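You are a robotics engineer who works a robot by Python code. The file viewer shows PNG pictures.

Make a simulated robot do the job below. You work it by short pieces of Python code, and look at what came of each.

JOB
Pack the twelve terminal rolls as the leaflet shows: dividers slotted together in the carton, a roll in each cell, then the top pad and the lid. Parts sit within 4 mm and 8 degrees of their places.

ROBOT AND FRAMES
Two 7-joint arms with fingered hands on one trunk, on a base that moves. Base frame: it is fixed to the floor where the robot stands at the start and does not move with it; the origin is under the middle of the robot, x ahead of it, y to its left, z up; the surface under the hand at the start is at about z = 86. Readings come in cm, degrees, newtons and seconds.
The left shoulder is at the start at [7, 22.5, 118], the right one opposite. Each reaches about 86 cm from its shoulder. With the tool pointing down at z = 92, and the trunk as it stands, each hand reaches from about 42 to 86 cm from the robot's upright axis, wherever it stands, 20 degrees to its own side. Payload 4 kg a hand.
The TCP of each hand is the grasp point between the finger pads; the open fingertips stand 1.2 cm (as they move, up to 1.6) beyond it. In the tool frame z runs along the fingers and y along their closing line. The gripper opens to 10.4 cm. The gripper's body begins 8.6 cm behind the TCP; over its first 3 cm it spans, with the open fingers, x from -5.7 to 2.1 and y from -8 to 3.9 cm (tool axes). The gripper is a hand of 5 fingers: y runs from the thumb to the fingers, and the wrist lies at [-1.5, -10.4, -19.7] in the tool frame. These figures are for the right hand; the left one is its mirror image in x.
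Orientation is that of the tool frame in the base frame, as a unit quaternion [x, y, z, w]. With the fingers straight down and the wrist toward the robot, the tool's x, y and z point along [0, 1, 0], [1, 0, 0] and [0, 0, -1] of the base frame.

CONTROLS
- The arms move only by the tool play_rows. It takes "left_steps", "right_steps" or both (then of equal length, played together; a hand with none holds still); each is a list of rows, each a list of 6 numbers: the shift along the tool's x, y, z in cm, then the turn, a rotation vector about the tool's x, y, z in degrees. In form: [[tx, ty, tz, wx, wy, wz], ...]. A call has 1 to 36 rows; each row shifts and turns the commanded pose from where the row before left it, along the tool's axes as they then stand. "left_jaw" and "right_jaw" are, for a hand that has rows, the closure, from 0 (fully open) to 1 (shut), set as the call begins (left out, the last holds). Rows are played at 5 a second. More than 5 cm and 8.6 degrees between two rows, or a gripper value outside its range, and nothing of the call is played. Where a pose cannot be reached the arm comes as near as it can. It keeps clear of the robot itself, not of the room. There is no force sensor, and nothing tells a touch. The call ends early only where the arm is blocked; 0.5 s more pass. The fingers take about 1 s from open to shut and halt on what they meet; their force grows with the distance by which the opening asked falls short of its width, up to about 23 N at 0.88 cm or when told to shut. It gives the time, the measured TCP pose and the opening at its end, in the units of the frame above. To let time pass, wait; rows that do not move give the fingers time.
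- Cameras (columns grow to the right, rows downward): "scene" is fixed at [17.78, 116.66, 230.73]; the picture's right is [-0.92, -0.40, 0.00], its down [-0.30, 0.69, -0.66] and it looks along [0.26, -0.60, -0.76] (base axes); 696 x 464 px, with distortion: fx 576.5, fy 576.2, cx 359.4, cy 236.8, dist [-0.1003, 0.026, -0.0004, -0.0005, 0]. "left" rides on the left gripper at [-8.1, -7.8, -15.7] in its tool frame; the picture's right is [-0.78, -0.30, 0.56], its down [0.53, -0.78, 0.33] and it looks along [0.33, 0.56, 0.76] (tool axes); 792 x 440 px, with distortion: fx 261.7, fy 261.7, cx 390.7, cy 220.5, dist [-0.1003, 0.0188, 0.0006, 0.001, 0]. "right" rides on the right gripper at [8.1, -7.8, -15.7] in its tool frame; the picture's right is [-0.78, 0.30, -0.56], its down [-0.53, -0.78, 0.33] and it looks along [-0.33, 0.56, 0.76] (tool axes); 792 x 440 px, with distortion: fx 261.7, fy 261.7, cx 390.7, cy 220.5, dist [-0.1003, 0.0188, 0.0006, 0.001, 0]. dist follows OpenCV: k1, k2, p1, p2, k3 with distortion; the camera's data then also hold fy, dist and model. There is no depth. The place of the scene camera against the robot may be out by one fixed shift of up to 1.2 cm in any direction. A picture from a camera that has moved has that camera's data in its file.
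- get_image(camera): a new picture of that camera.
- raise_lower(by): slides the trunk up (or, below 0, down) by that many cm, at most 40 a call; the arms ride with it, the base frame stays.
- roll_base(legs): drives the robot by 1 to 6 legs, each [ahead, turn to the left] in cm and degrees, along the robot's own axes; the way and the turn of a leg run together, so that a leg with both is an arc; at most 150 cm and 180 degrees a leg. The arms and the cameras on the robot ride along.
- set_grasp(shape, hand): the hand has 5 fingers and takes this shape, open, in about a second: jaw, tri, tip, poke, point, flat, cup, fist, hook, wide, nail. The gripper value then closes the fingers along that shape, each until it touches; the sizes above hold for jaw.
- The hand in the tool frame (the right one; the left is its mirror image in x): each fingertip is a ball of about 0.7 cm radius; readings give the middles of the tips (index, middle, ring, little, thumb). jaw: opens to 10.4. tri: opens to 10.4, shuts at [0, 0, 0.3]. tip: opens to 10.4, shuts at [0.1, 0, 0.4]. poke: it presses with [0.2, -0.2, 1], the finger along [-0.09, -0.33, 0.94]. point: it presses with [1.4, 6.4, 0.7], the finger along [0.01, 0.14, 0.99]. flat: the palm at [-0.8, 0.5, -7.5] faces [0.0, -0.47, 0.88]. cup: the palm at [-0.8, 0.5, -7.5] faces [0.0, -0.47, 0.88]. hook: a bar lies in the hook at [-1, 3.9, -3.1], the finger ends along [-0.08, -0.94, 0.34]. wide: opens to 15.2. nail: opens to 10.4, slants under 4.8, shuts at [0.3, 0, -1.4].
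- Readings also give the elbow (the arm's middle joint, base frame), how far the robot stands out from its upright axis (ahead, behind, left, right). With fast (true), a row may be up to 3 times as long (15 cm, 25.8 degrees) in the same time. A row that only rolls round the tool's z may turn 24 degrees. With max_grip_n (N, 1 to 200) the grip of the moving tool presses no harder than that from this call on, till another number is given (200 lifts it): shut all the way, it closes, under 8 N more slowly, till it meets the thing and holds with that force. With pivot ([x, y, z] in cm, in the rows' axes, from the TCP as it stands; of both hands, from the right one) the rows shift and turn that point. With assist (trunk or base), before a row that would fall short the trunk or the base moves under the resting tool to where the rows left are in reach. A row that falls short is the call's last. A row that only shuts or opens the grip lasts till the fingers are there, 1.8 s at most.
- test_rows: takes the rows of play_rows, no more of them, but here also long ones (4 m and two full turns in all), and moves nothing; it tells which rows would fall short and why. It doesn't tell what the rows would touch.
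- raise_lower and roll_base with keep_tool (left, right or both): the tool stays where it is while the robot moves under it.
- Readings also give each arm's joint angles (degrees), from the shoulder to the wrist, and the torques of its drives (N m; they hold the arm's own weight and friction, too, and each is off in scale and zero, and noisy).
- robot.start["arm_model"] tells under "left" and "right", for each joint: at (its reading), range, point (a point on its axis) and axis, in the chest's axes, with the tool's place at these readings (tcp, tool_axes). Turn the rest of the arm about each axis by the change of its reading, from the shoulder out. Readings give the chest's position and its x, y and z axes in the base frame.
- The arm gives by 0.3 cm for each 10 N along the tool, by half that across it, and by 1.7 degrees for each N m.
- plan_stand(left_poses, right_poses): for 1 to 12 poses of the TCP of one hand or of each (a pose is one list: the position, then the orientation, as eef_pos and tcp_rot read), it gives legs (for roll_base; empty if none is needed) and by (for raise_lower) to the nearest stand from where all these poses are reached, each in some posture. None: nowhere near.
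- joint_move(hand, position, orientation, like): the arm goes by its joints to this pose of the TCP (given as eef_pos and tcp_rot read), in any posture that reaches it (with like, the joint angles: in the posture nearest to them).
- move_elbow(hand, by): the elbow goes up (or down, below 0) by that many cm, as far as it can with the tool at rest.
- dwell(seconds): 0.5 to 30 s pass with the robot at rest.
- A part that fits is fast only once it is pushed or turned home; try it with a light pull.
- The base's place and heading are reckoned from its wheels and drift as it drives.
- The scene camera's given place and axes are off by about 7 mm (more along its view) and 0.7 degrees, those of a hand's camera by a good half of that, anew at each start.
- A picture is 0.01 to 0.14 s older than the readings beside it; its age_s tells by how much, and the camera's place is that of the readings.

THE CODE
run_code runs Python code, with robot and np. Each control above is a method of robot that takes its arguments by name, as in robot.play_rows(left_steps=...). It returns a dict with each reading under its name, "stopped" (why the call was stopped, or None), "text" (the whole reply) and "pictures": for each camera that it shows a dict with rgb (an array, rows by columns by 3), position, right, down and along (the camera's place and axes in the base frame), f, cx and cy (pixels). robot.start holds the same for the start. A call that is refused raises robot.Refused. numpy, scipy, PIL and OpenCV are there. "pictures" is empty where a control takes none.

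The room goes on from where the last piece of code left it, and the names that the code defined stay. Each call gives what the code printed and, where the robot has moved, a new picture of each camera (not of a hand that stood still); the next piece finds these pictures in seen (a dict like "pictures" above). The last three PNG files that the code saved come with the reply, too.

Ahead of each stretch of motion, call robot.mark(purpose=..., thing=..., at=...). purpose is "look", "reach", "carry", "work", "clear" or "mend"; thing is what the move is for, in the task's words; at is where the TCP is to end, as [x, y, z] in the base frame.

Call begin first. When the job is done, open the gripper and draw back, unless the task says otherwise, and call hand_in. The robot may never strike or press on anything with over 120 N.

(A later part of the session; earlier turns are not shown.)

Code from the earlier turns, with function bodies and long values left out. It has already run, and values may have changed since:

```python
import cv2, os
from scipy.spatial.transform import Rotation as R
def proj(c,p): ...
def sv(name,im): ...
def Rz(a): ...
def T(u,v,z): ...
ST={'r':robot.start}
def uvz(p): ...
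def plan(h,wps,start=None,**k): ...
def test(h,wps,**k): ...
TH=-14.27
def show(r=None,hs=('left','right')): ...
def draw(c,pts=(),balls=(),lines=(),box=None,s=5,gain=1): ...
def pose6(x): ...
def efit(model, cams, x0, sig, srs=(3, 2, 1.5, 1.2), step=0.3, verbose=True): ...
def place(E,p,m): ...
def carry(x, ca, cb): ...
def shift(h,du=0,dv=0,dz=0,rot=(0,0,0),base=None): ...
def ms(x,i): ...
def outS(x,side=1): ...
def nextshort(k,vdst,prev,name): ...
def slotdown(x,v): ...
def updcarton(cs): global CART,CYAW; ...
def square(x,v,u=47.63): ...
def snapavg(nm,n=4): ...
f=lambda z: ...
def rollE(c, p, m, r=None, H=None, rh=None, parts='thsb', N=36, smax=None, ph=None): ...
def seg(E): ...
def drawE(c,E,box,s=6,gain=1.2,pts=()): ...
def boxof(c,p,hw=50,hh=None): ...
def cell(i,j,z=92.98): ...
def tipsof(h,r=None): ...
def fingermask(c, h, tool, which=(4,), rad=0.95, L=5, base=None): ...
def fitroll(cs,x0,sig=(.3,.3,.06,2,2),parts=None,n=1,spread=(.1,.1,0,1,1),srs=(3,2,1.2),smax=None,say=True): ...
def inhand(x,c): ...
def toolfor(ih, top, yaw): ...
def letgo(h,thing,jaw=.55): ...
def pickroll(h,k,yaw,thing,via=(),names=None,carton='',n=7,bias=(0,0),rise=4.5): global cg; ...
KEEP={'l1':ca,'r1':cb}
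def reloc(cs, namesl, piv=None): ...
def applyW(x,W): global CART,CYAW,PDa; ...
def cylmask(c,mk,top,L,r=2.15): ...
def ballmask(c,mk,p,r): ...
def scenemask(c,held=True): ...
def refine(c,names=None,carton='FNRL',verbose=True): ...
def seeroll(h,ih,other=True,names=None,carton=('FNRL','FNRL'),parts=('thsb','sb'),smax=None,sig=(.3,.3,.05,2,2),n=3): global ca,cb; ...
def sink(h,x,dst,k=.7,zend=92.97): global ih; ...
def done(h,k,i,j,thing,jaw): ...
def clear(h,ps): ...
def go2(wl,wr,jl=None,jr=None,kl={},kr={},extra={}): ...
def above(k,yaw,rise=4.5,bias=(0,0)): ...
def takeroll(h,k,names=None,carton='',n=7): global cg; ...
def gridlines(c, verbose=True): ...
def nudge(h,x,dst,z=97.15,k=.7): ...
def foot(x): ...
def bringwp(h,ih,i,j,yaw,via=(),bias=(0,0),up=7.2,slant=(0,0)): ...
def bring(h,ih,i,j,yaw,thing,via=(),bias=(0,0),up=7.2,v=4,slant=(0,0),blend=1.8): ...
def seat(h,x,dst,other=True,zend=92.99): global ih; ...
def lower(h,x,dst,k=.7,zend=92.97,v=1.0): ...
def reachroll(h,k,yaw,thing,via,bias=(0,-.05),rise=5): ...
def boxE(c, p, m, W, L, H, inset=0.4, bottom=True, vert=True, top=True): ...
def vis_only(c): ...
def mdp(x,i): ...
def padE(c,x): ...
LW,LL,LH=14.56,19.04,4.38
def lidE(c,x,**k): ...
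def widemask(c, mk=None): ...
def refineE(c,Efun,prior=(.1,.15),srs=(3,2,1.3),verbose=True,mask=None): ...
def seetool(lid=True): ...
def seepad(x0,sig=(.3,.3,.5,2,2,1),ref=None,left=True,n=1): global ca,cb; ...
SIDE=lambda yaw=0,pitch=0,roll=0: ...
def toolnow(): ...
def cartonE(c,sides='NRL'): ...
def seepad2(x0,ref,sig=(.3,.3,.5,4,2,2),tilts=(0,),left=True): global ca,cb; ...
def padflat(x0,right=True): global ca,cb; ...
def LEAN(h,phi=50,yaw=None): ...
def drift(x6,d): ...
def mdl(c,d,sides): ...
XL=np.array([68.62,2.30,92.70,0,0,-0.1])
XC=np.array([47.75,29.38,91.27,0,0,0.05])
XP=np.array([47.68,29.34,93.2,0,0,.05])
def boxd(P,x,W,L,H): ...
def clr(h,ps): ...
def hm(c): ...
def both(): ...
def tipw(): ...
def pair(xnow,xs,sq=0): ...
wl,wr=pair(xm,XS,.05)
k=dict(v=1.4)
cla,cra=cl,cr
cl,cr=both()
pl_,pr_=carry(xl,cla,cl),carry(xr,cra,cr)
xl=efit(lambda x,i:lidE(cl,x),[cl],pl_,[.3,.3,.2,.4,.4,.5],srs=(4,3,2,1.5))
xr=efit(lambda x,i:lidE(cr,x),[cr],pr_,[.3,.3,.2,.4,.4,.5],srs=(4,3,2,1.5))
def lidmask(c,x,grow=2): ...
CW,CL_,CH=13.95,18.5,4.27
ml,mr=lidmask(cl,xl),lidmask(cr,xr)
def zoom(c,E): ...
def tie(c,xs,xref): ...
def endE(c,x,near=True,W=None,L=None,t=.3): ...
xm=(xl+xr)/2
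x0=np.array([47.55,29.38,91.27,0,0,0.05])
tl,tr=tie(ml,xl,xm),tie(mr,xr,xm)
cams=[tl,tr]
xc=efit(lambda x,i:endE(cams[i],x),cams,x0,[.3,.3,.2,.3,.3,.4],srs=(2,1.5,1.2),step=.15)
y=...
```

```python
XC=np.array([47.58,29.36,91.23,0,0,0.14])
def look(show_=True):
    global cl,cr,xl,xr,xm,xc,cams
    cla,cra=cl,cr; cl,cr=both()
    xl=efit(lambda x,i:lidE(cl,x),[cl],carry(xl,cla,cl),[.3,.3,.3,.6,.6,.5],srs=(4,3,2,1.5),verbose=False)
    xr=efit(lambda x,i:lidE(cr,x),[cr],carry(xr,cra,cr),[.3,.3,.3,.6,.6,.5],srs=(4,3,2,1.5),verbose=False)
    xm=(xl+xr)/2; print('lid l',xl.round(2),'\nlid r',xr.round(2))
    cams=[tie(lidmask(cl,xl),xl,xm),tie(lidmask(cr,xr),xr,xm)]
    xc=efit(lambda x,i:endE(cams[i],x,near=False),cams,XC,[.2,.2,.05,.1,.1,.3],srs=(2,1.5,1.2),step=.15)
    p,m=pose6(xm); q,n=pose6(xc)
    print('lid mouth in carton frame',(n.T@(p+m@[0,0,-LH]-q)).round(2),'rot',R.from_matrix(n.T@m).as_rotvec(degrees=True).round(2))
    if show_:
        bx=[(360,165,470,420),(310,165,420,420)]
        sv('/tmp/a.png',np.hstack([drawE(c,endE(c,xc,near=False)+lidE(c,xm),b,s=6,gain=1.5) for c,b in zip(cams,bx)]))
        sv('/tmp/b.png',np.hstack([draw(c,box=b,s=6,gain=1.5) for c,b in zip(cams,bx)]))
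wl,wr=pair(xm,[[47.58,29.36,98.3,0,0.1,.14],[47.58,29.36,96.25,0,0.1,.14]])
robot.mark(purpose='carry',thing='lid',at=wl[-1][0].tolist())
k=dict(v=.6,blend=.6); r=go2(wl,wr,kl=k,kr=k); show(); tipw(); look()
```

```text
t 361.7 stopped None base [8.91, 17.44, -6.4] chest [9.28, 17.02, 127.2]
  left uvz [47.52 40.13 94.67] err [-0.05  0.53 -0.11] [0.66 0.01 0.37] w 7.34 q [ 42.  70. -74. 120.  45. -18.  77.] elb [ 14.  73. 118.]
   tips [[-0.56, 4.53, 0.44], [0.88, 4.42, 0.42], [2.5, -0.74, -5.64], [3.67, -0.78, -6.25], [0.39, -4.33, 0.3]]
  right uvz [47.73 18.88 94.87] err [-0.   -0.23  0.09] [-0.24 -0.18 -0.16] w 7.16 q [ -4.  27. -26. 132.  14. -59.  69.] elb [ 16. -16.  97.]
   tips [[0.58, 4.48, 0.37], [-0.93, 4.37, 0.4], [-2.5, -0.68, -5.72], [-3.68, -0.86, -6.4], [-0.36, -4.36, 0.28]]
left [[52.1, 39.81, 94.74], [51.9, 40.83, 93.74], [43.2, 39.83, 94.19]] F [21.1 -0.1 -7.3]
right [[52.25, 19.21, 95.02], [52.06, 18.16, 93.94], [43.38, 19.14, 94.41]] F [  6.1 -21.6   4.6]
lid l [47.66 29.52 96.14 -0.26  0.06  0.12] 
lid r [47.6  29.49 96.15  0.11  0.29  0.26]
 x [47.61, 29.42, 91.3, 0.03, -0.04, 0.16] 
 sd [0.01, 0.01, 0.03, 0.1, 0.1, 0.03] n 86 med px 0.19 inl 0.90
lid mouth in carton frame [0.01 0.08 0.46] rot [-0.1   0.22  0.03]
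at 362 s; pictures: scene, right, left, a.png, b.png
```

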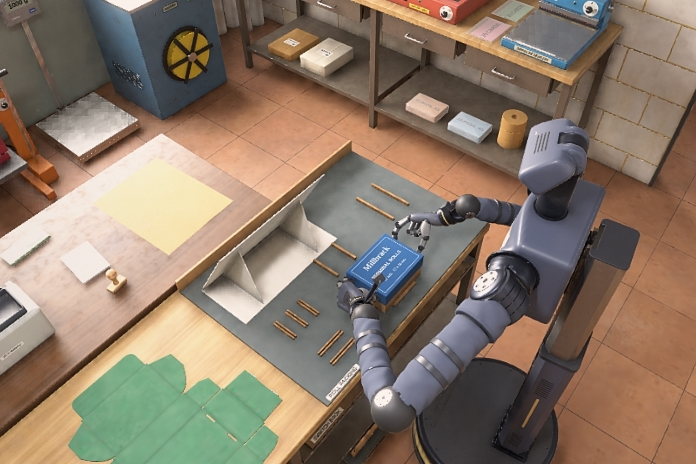

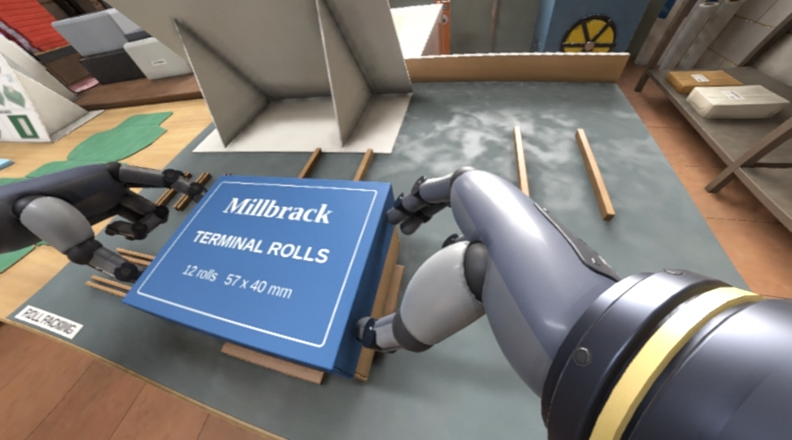

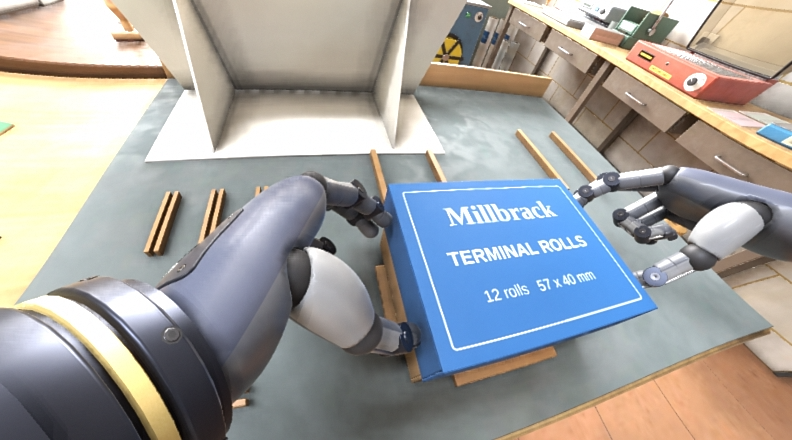

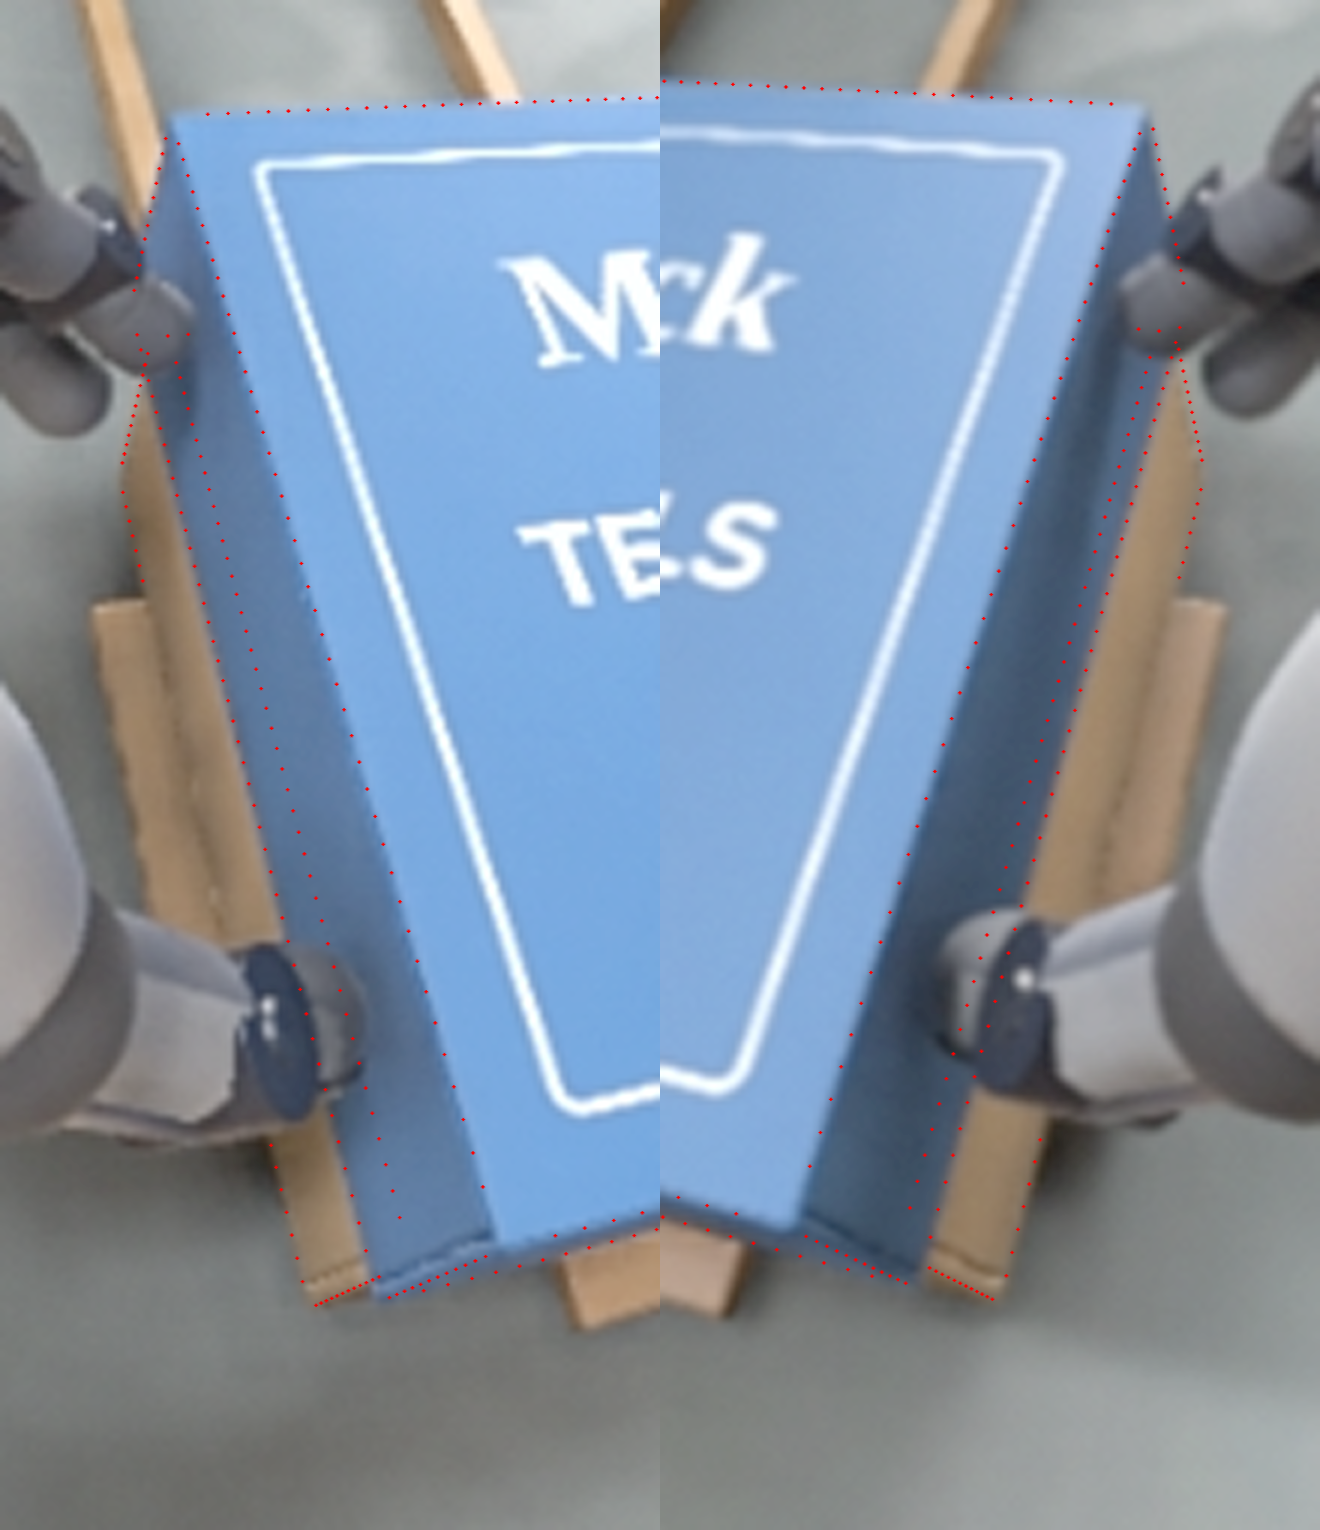

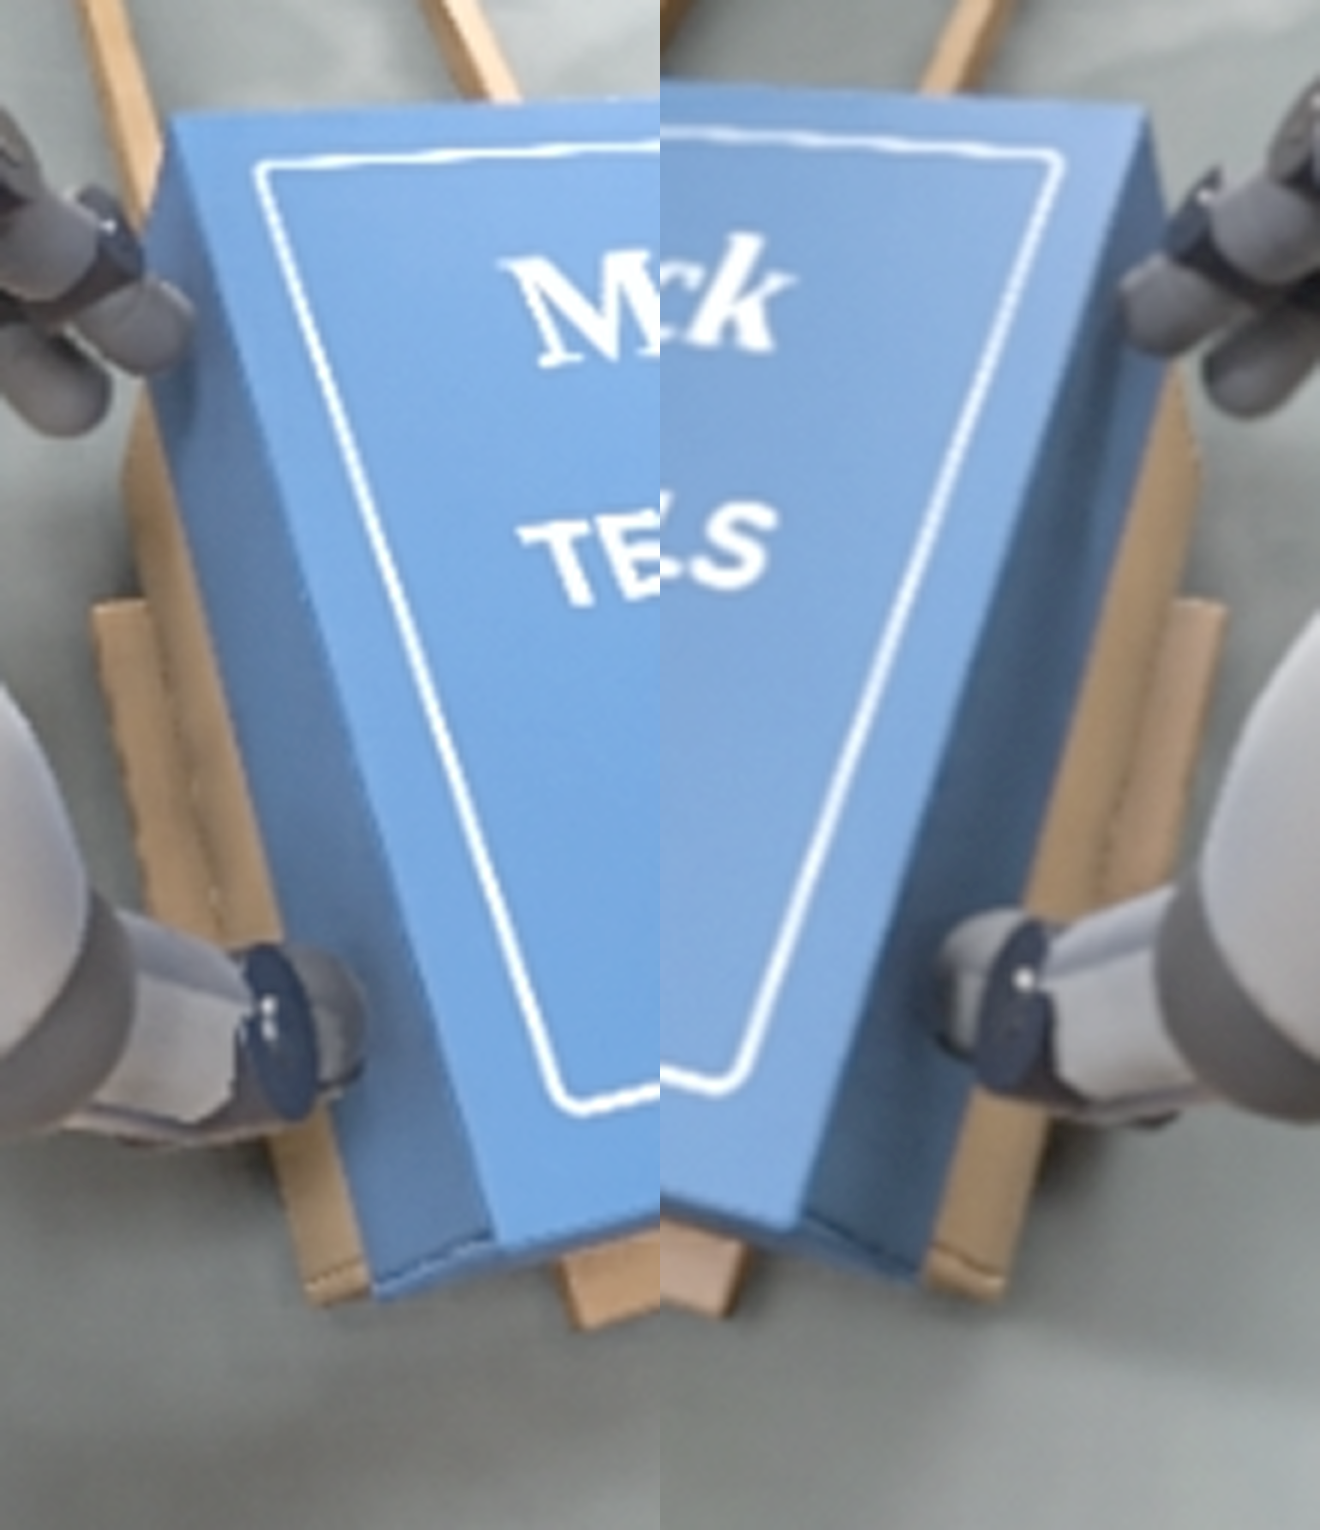

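```python
r0=ST['r']
W2=lambda du,dv,dz:([shift('left',du,dv,dz)],[shift('right',du,dv,dz)])
wl=[shift('left',-.03,-.1,-.25),shift('left',-.03,-.1,-1.2)]; wr=[shift('right',-.03,-.1,-.25),shift('right',-.03,-.1,-1.2)]
robot.mark(purpose='carry',thing='lid',at=wl[-1][0].tolist())
k=dict(v=.25,blend=0); r=go2(wl,wr,kl=k,kr=k); show(); tipw(); look()
```

```text
t 363.2 stopped None base [8.91, 17.44, -6.4] chest [9.27, 17.03, 127.2]
  left uvz [47.55 39.98 93.61] err [0.   0.49 0.03] [0.63 0.16 0.31] w 7.34 q [ 40.  69. -74. 118.  43. -17.  78.] elb [ 14.  73. 117.]
   tips [[-0.56, 4.53, 0.44], [0.88, 4.42, 0.42], [2.5, -0.74, -5.64], [3.67, -0.78, -6.25], [0.39, -4.33, 0.3]]
  right uvz [47.62 18.69 93.79] err [-0.08 -0.32  0.21] [-0.24 -0.18 -0.16] w 7.17 q [ -6.  27. -27. 131.  14. -57.  69.] elb [ 16. -17.  97.]
   tips [[0.65, 4.42, 0.44], [-0.93, 4.37, 0.4], [-2.5, -0.68, -5.72], [-3.68, -0.86, -6.4], [-0.36, -4.36, 0.28]]
left [[52.12, 39.66, 93.67], [51.92, 40.68, 92.67], [43.23, 39.69, 93.14]] F [-2.2  1.4  0.7]
right [[52.09, 19.12, 93.94], [51.95, 17.97, 92.86], [43.27, 18.95, 93.33]] F [ 1.8  1.2 -1.4]
lid l [47.62 29.35 94.99 -0.12  0.16  0.16] 
lid r [47.58 29.18 95.05  0.07  0.26  0.23]
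 x [47.64, 29.3, 91.29, 0.03, -0.03, 0.19] 
 sd [0.01, 0.01, 0.02, 0.1, 0.1, 0.03] n 64 med px 0.13 inl 0.95
lid mouth in carton frame [-0.06 -0.03 -0.65] rot [-0.05  0.24  0.  ]
at 363 s; pictures: scene, right, left, a.png, b.png
```

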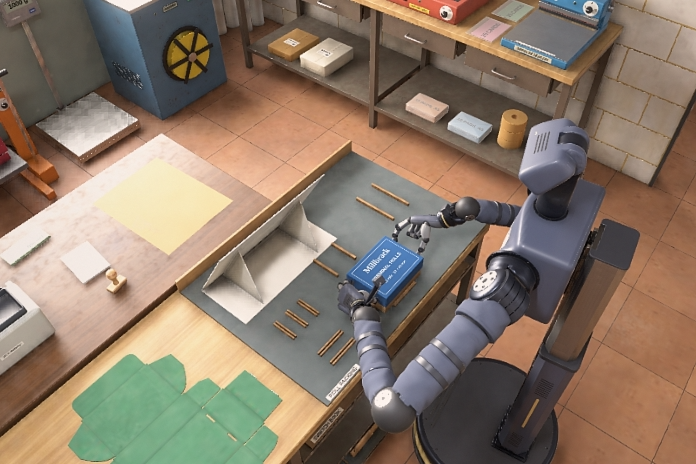

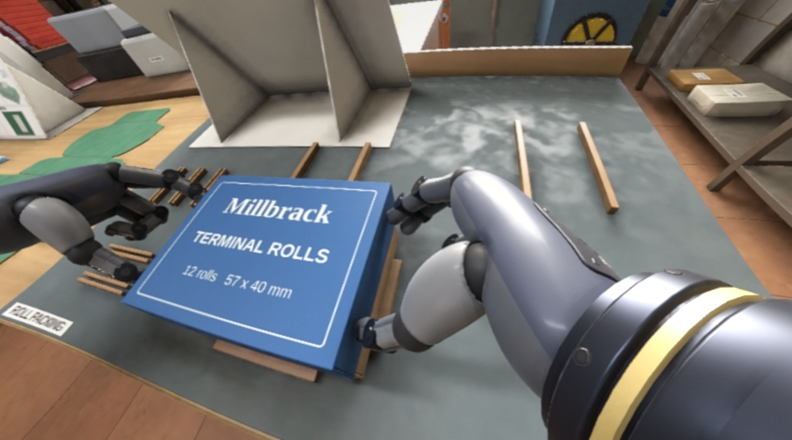

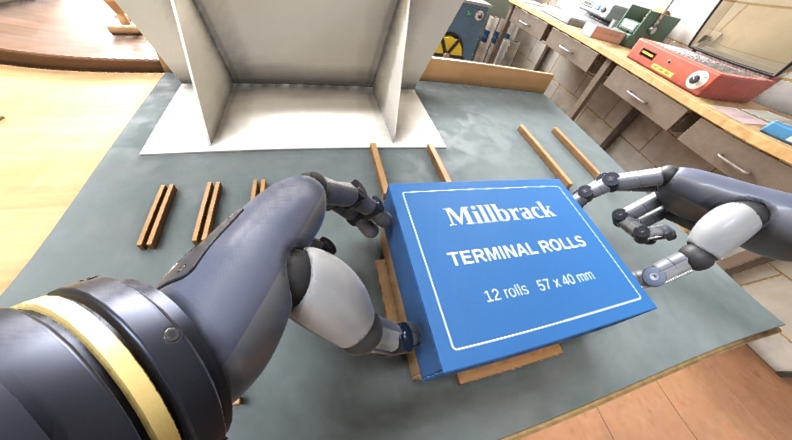

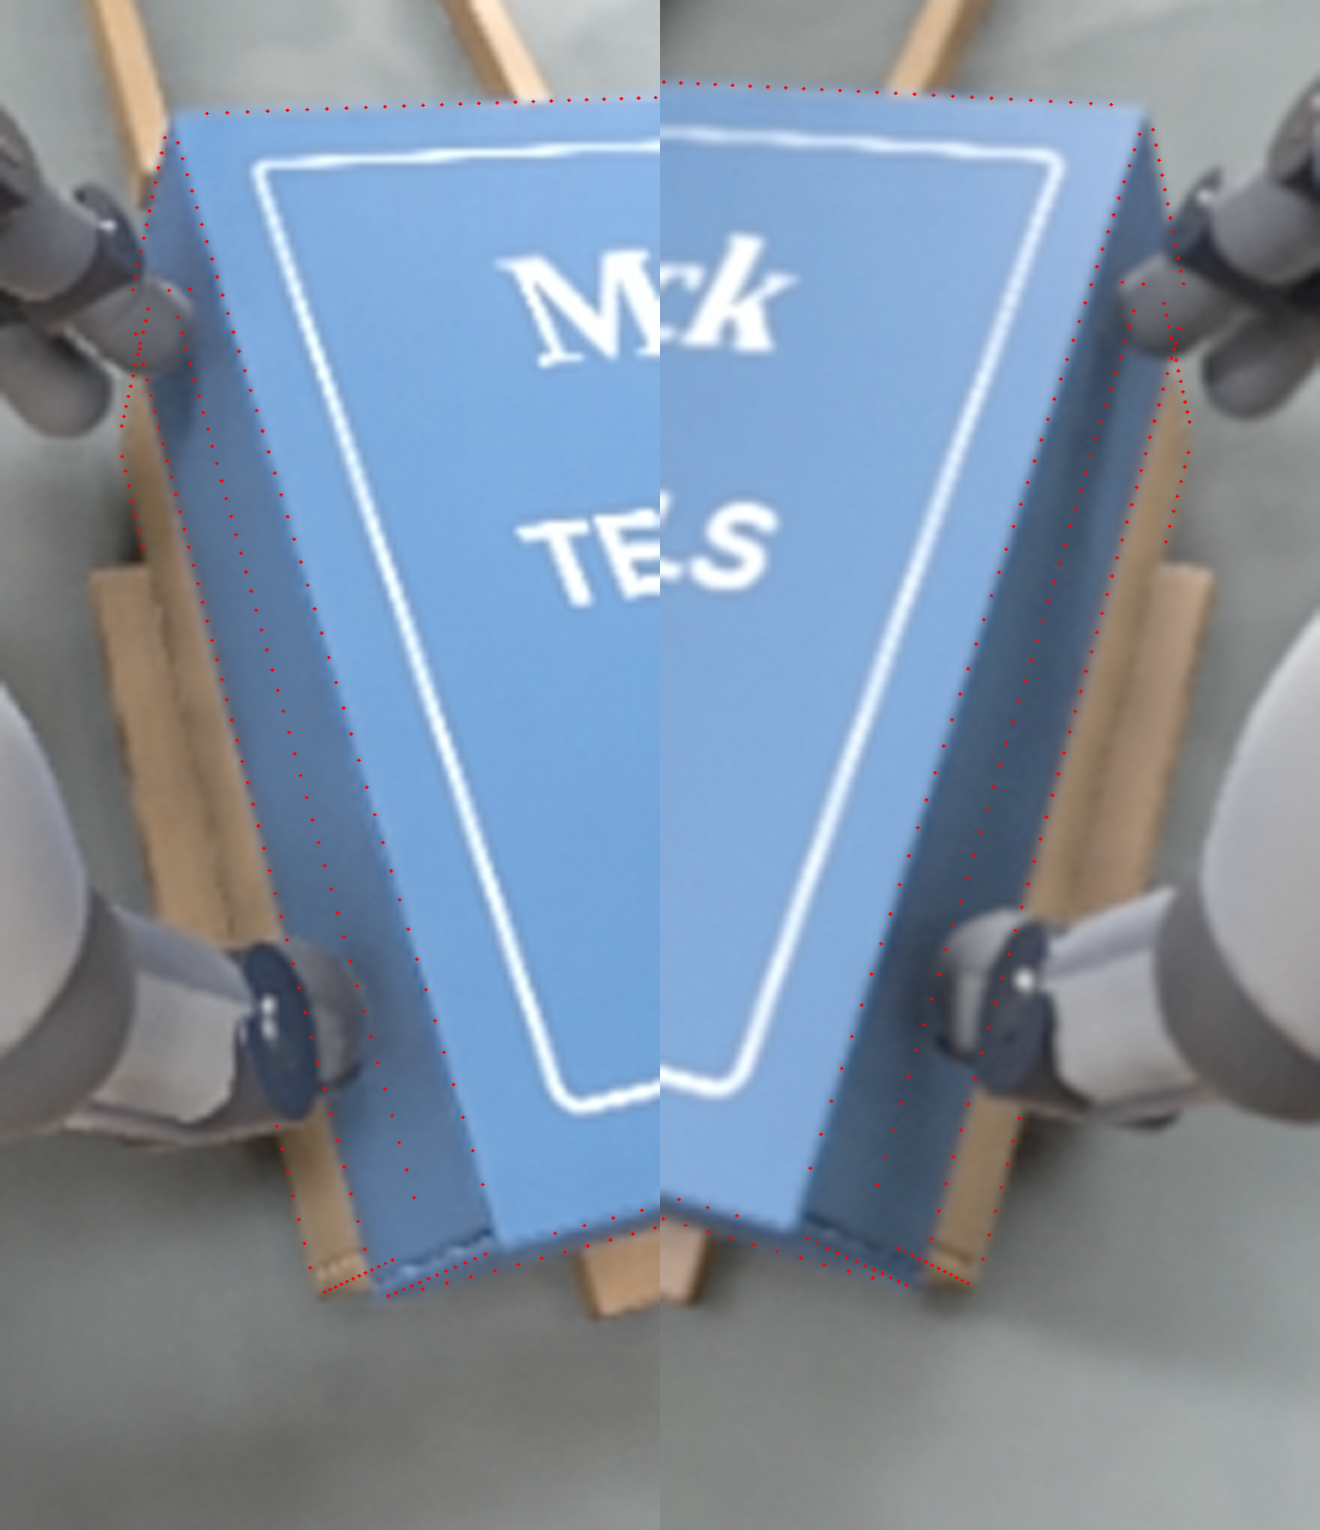

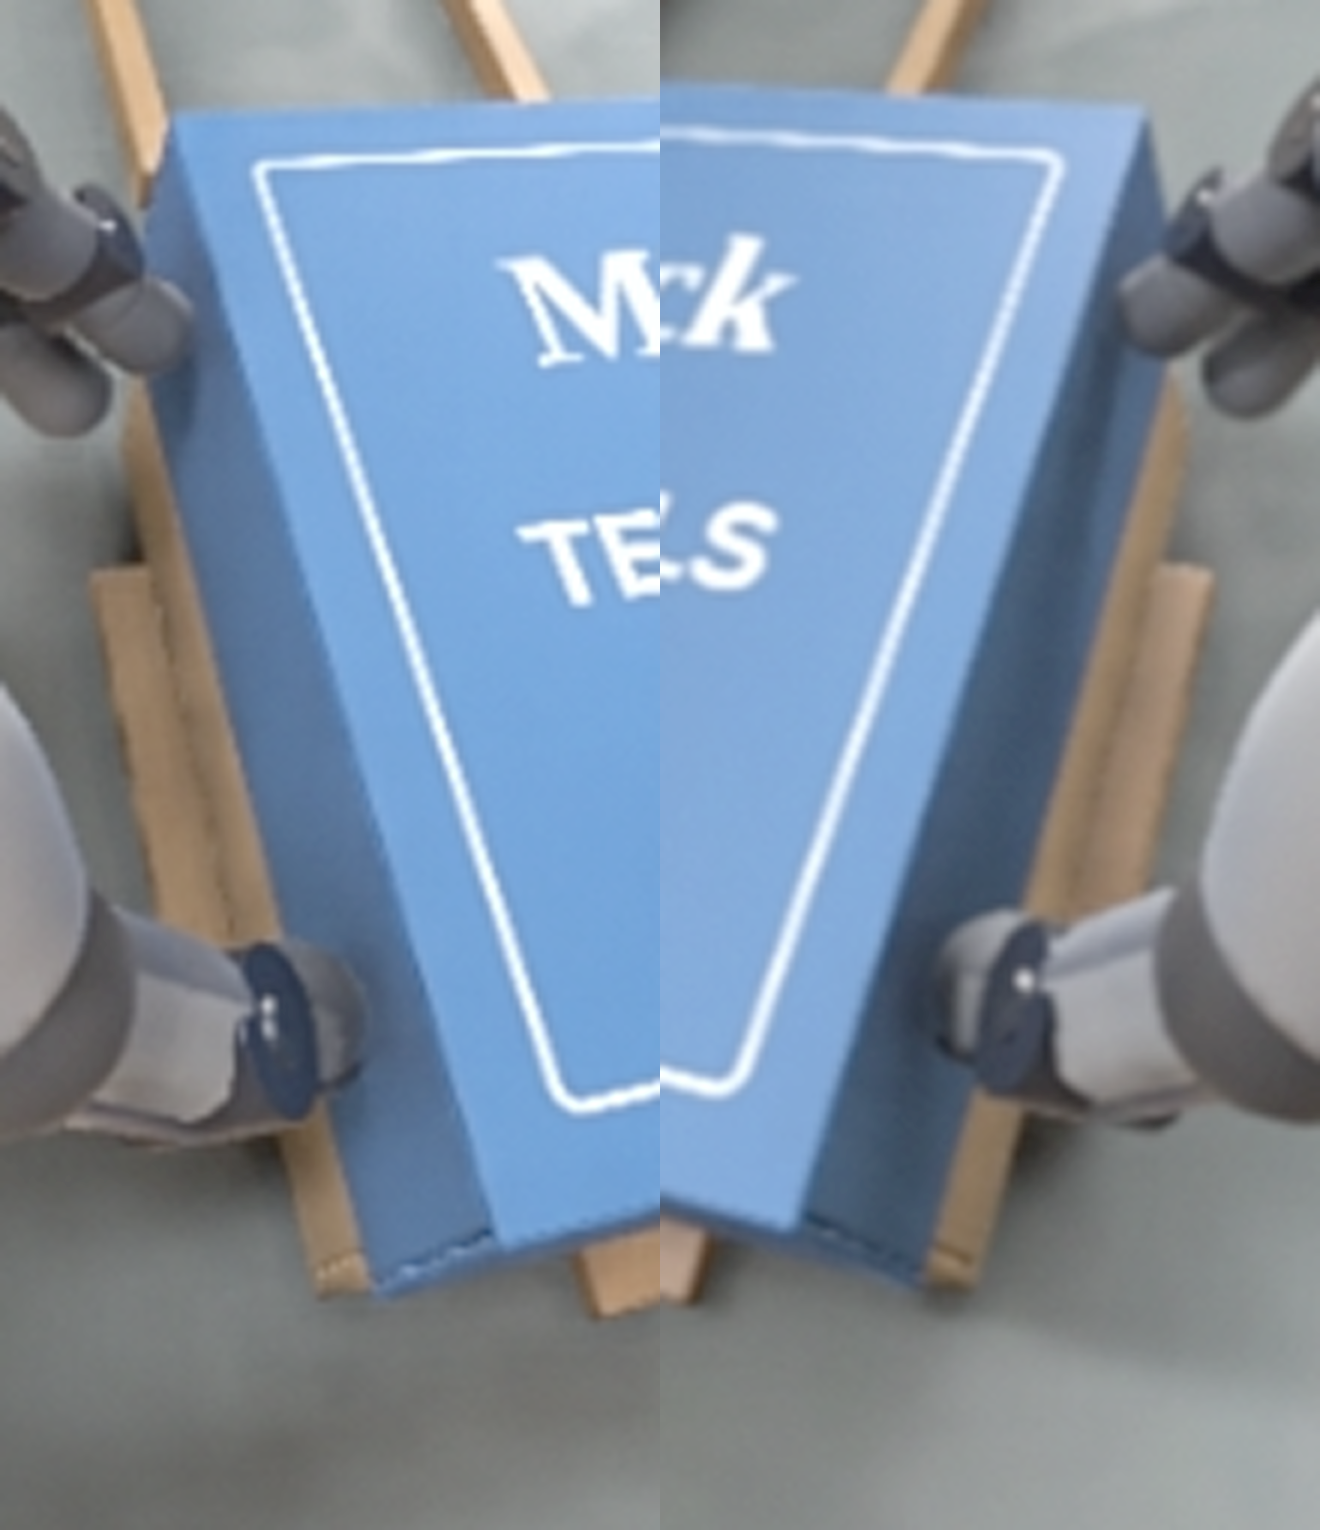

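```python
r0=ST['r']
wl,wr=W2(0,0,-1.95)
robot.mark(purpose='work',thing='lid',at=wl[-1][0].tolist())
k=dict(v=.35,blend=0); r=go2(wl,wr,kl=k,kr=k); show(); tipw(); look()
```

```text
t 365.0 stopped None base [8.9, 17.44, -6.4] chest [9.3, 17.23, 127.17]
  left uvz [47.43 40.03 91.6 ] err [-0.12  0.53 -0.03] [ 0.57 -0.11  0.33] w 7.39 q [ 38.  67. -73. 116.  41. -15.  78.] elb [ 14.  73. 116.]
   tips [[-0.74, 4.52, 0.3], [0.88, 4.42, 0.42], [2.5, -0.74, -5.64], [3.67, -0.78, -6.25], [0.36, -4.53, 0.23]]
  right uvz [47.78 18.71 91.97] err [ 0.08 -0.3   0.34] [-0.15 -0.4  -0.24] w 7.22 q [ -7.  27. -27. 128.  13. -53.  68.] elb [ 15. -17.  97.]
   tips [[0.7, 4.55, 0.37], [-0.93, 4.37, 0.4], [-2.5, -0.68, -5.72], [-3.68, -0.86, -6.4], [-0.47, -4.57, 0.23]]
left [[51.99, 39.67, 91.91], [51.8, 40.72, 90.68], [42.91, 39.74, 91.18]] F [ 0.5 -0.9  2.5]
right [[52.38, 19.11, 92.22], [52.12, 17.99, 91.06], [43.22, 18.88, 91.45]] F [-0.2  0.9  2.7]
lid l [47.56 29.33 93.31 -0.03  0.2   0.17] 
lid r [47.59 29.2  93.44  0.12  0.38  0.17]
 x [47.65, 29.34, 91.26, -0.0, 0.01, 0.19] 
 sd [0.05, 0.03, 0.05, 0.1, 0.1, 0.29] n 12 med px 0.09 inl 1.00
lid mouth in carton frame [-0.1  -0.07 -2.27] rot [ 0.05  0.27 -0.02]
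at 365 s; pictures: scene, right, left, a.png, b.png
```

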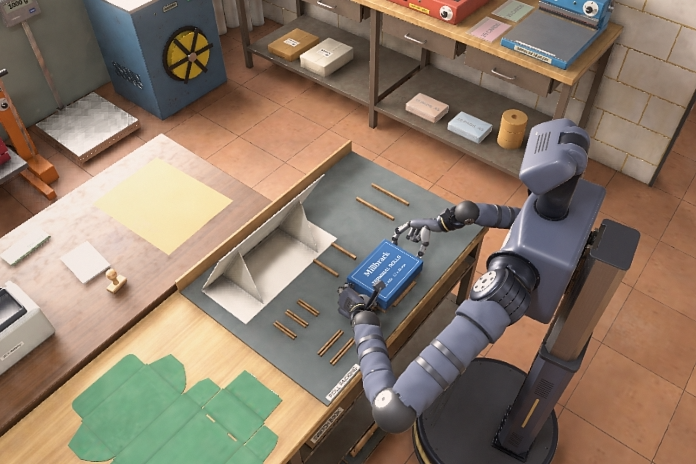

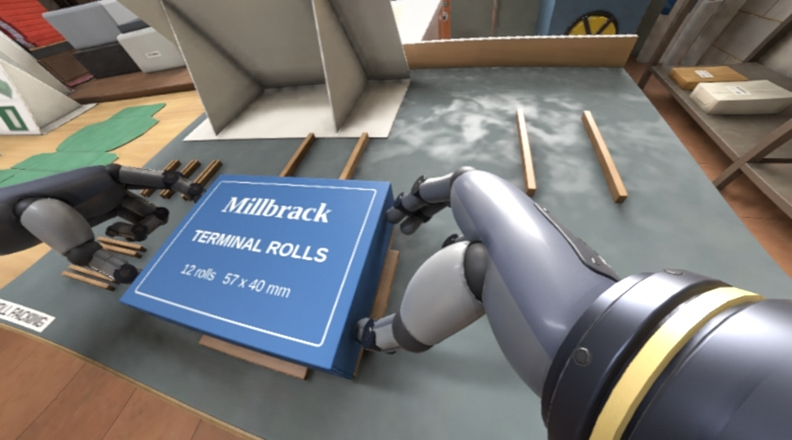

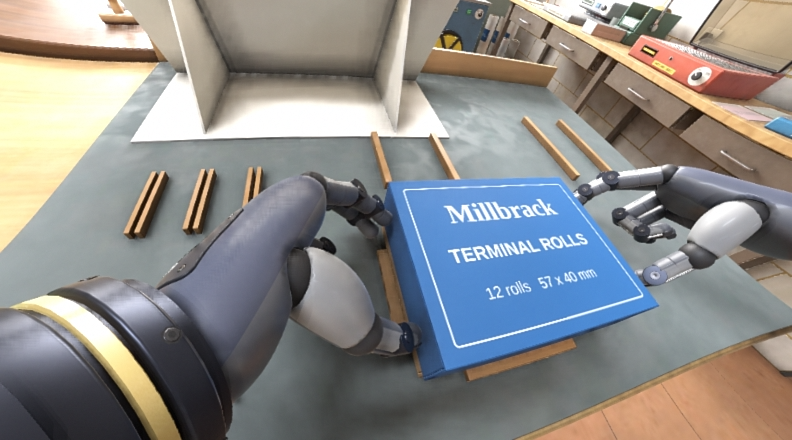

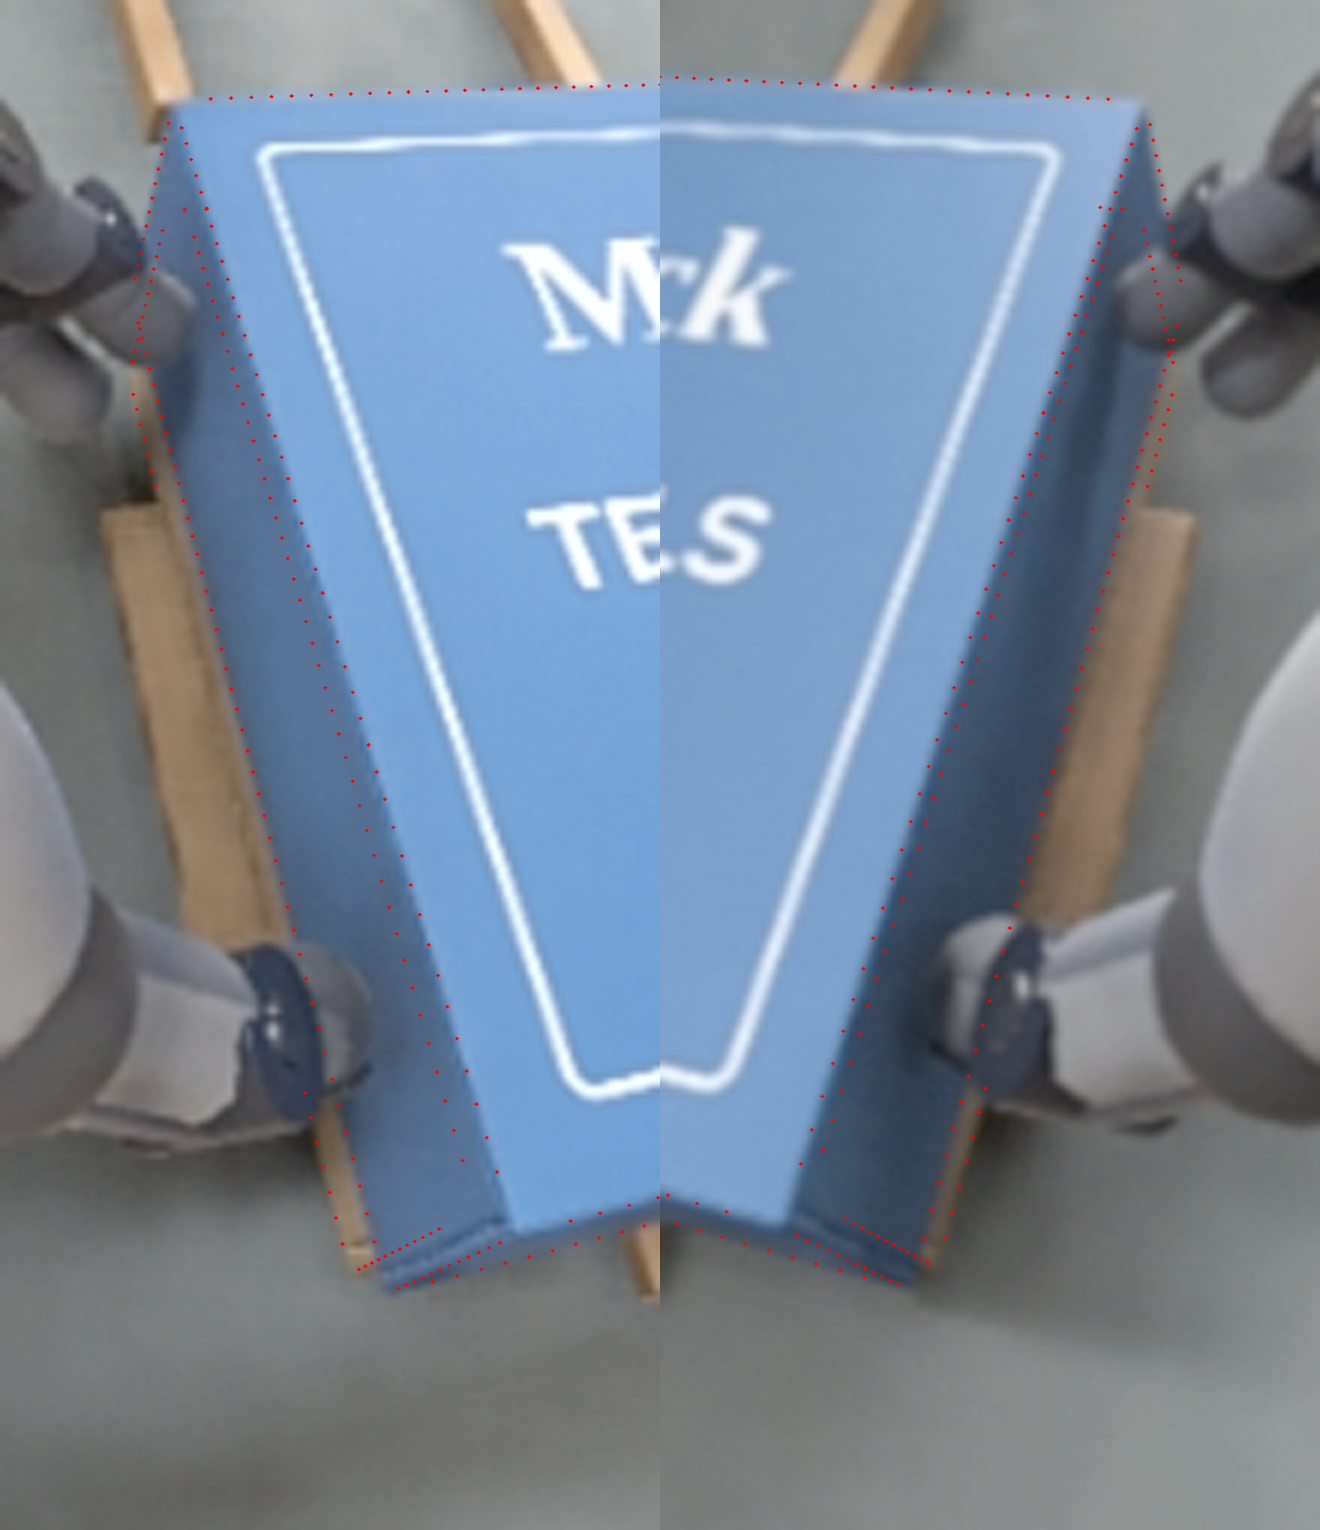

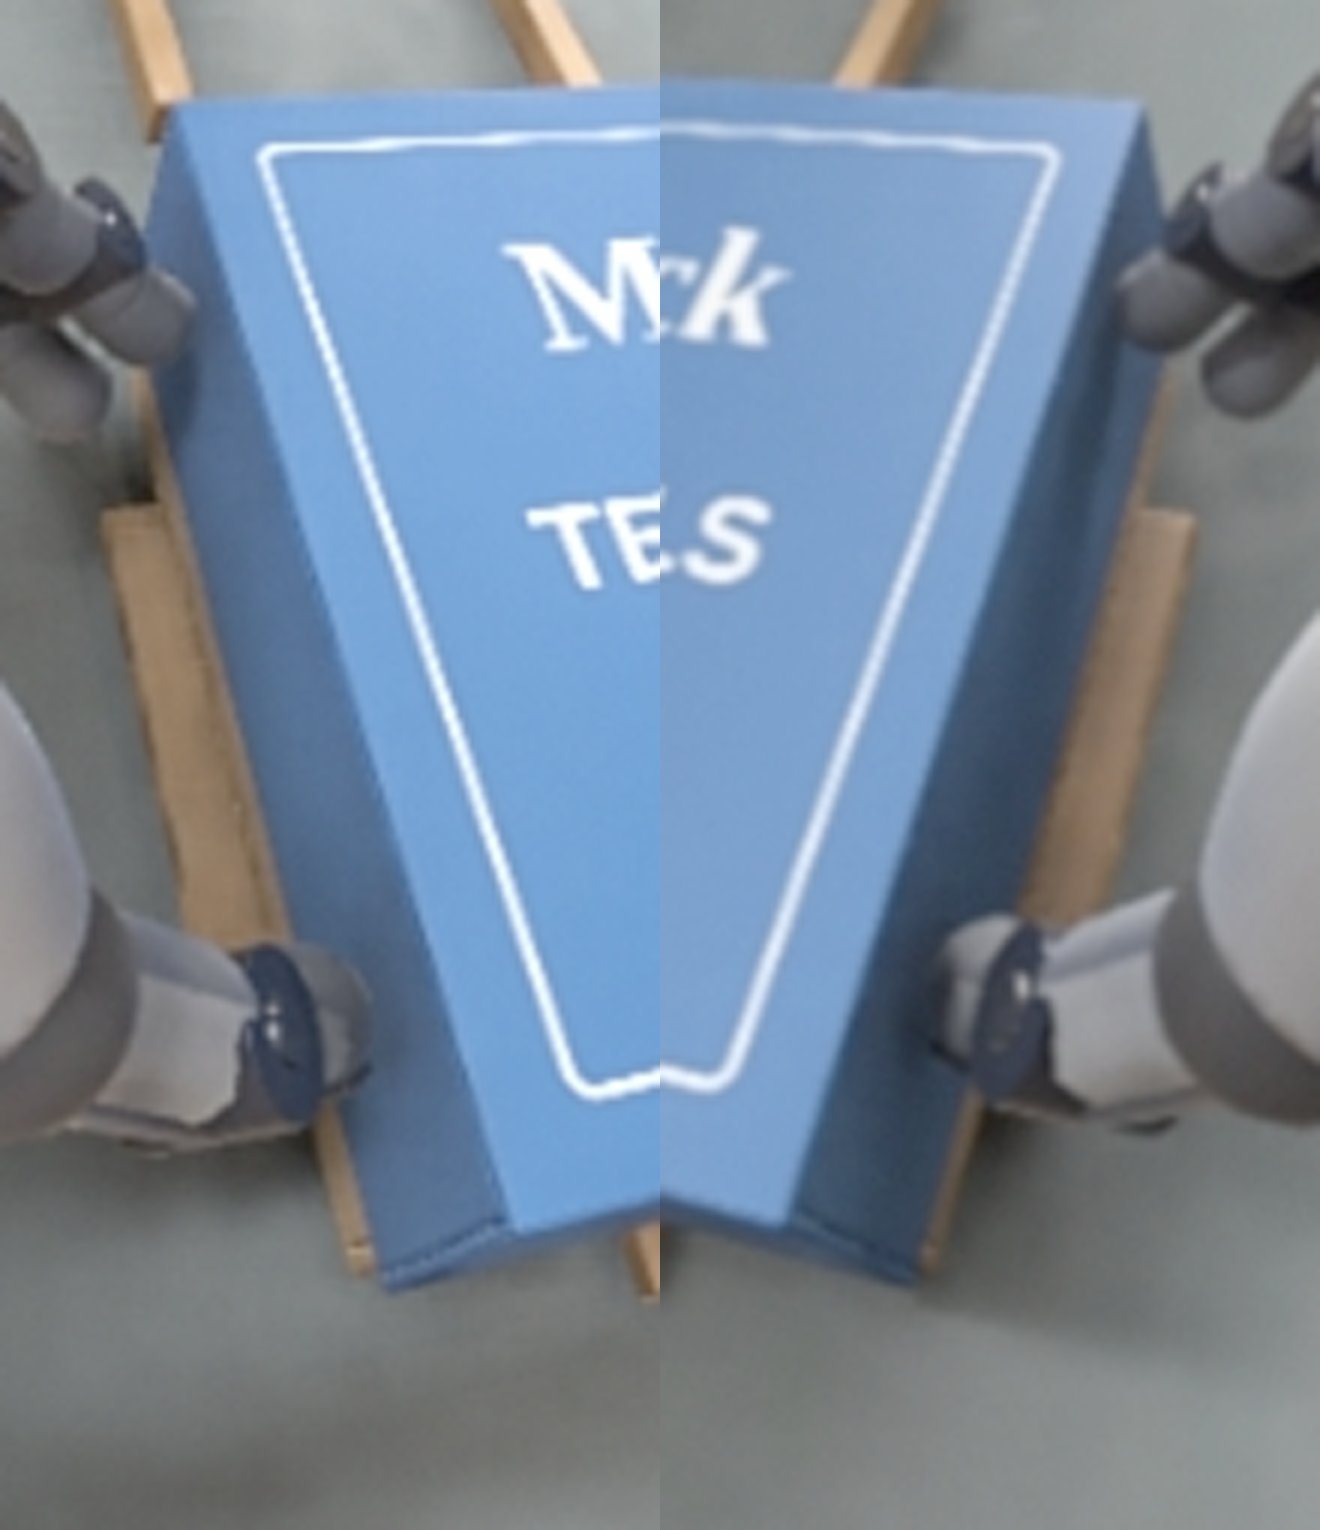

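```python
TIP=np.array([[.9,4.55,.4],[-.9,4.55,.38],[0,-4.55,.33]])
WP={}
for h,s in (('left',1),('right',-1)):
    m=Rz(TH)@R.from_rotvec([0,np.radians(-3.2),0]).as_matrix()@Rz(-TH)@LEAN(h,35)
    off=np.array([uvz(m@(t*[-s,1,1])) for t in TIP]); print(h,off.round(2))
    zc=93.38+.68-off[1:,2].mean()
    u,v=47.6,29.28+s*6.3
    WP[h]=[(*shift(h,0,s*1.3,0.1),.8),(T(u,29.28+s*11.6,zc+1.3),m,1.6),(T(u,v,zc+1.0),m,2.2),(T(u,v,zc+.1),m,.6)]
    WP[h+'p']=[(T(u,v,zc-.75),m,.3)]
    ps=plan(h,WP[h],blend=1.0); XL_=XL; XL=xm.copy(); print(len(ps),clr(h,ps)[:,0]); XL=XL_
    test(h,WP[h]+WP[h+'p'],blend=1.0)
```

```text
left [[ 4.59 -0.62  0.45]
 [ 4.54  0.86 -0.58]
 [-4.5  -0.53 -0.52]]
10 [-0.2  0.5  0.8  0.9  1.5  1.2  1.1  0.9  0.3  0.1]
12 rows: every row is in reach
left fingertips at the last pose, as now bent (base frame): [[59.2, 21.2, 94.2], [59.3, 22.4, 93.2], [54.8, 28.0, 96.9], [55.0, 29.4, 96.7], [50.4, 23.6, 93.1]]
right [[ 4.59  0.62  0.45]
 [ 4.54 -0.86 -0.58]
 [-4.5   0.53 -0.52]]
10 [-0.2  0.5  0.8  0.9  1.5  1.2  1.1  0.9  0.4  0.1]
12 rows: every row is in reach
right fingertips at the last pose, as now bent (base frame): [[56.2, 9.9, 94.3], [55.7, 8.7, 93.4], [49.2, 5.8, 97.1], [48.6, 4.6, 96.9], [47.4, 11.8, 93.3]]
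at 365 s; pictures: scene
```

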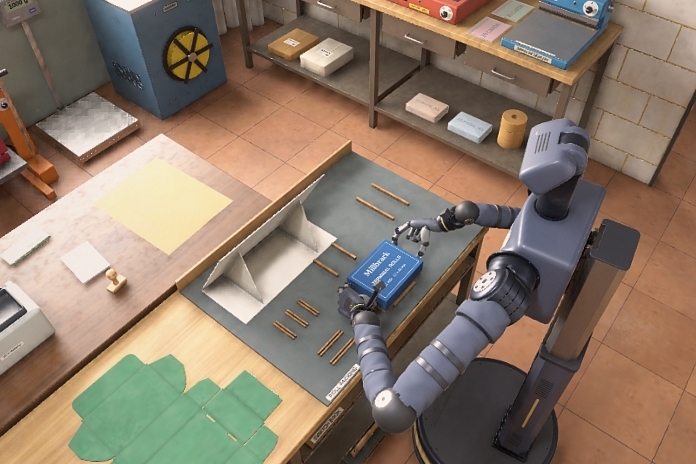

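```python
robot.mark(purpose='reach',thing='lid',at=WP['left'][-1][0].tolist())
k=dict(blend=.8,n=12); r=go2(WP['left'],WP['right'],kl=k,kr=k); r0=r
robot.mark(purpose='work',thing='lid',at=WP['leftp'][-1][0].tolist())
r=go2(WP['leftp'],WP['rightp']); show(); tipw()
cl,cr=both()
xl=efit(lambda x,i:lidE(cl,x),[cl],xl,[.3,.3,.3,.6,.6,.5],srs=(4,3,2,1.5))
xr=efit(lambda x,i:lidE(cr,x),[cr],xr,[.3,.3,.3,.6,.6,.5],srs=(4,3,2,1.5))
```

```text
t 368.9 stopped None base [8.91, 17.44, -6.4] chest [9.06, 17.12, 127.27]
  left uvz [47.46 35.5  94.74] err [-0.14 -0.08  0.88] [-0.17 -0.19 -0.56] w 7.4 q [ 39.  61. -69. 126.  27. -37.  86.] elb [ 16.  71. 114.]
   tips [[-0.81, 4.47, 0.44], [0.75, 4.49, 0.34], [2.45, -0.69, -5.48], [3.74, -0.77, -6.17], [-0.17, -4.55, 0.32]]
  right uvz [47.36 22.85 94.77] err [-0.24 -0.13  0.91] [ 0.46 -0.11  0.54] w 7.62 q [  2.  18. -36. 130.   0. -70.  68.] elb [ 19. -11.  96.]
   tips [[0.86, 4.54, 0.42], [-0.84, 4.51, 0.43], [-2.52, -0.7, -5.58], [-3.67, -0.83, -6.23], [0.17, -4.51, 0.3]]
left [[51.97, 34.88, 95.11], [51.95, 36.21, 94.29], [42.96, 34.88, 94.31]] F [-0.8  3.7 11.8]
right [[51.94, 23.49, 95.19], [51.87, 22.12, 94.19], [42.9, 23.46, 94.37]] F [-0.9 -4.6 13.7]
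 x [47.58, 29.19, 93.45, 0.2, 0.19, -0.06] 
 sd [0.0, 0.01, 0.01, 0.11, 0.05, 0.03] n 234 med px 0.13 inl 0.93
 x [47.53, 29.18, 93.5, -0.07, 0.32, 0.16] 
 sd [0.0, 0.01, 0.01, 0.09, 0.06, 0.03] n 233 med px 0.12 inl 0.97
at 369 s; pictures: scene, right, left
```

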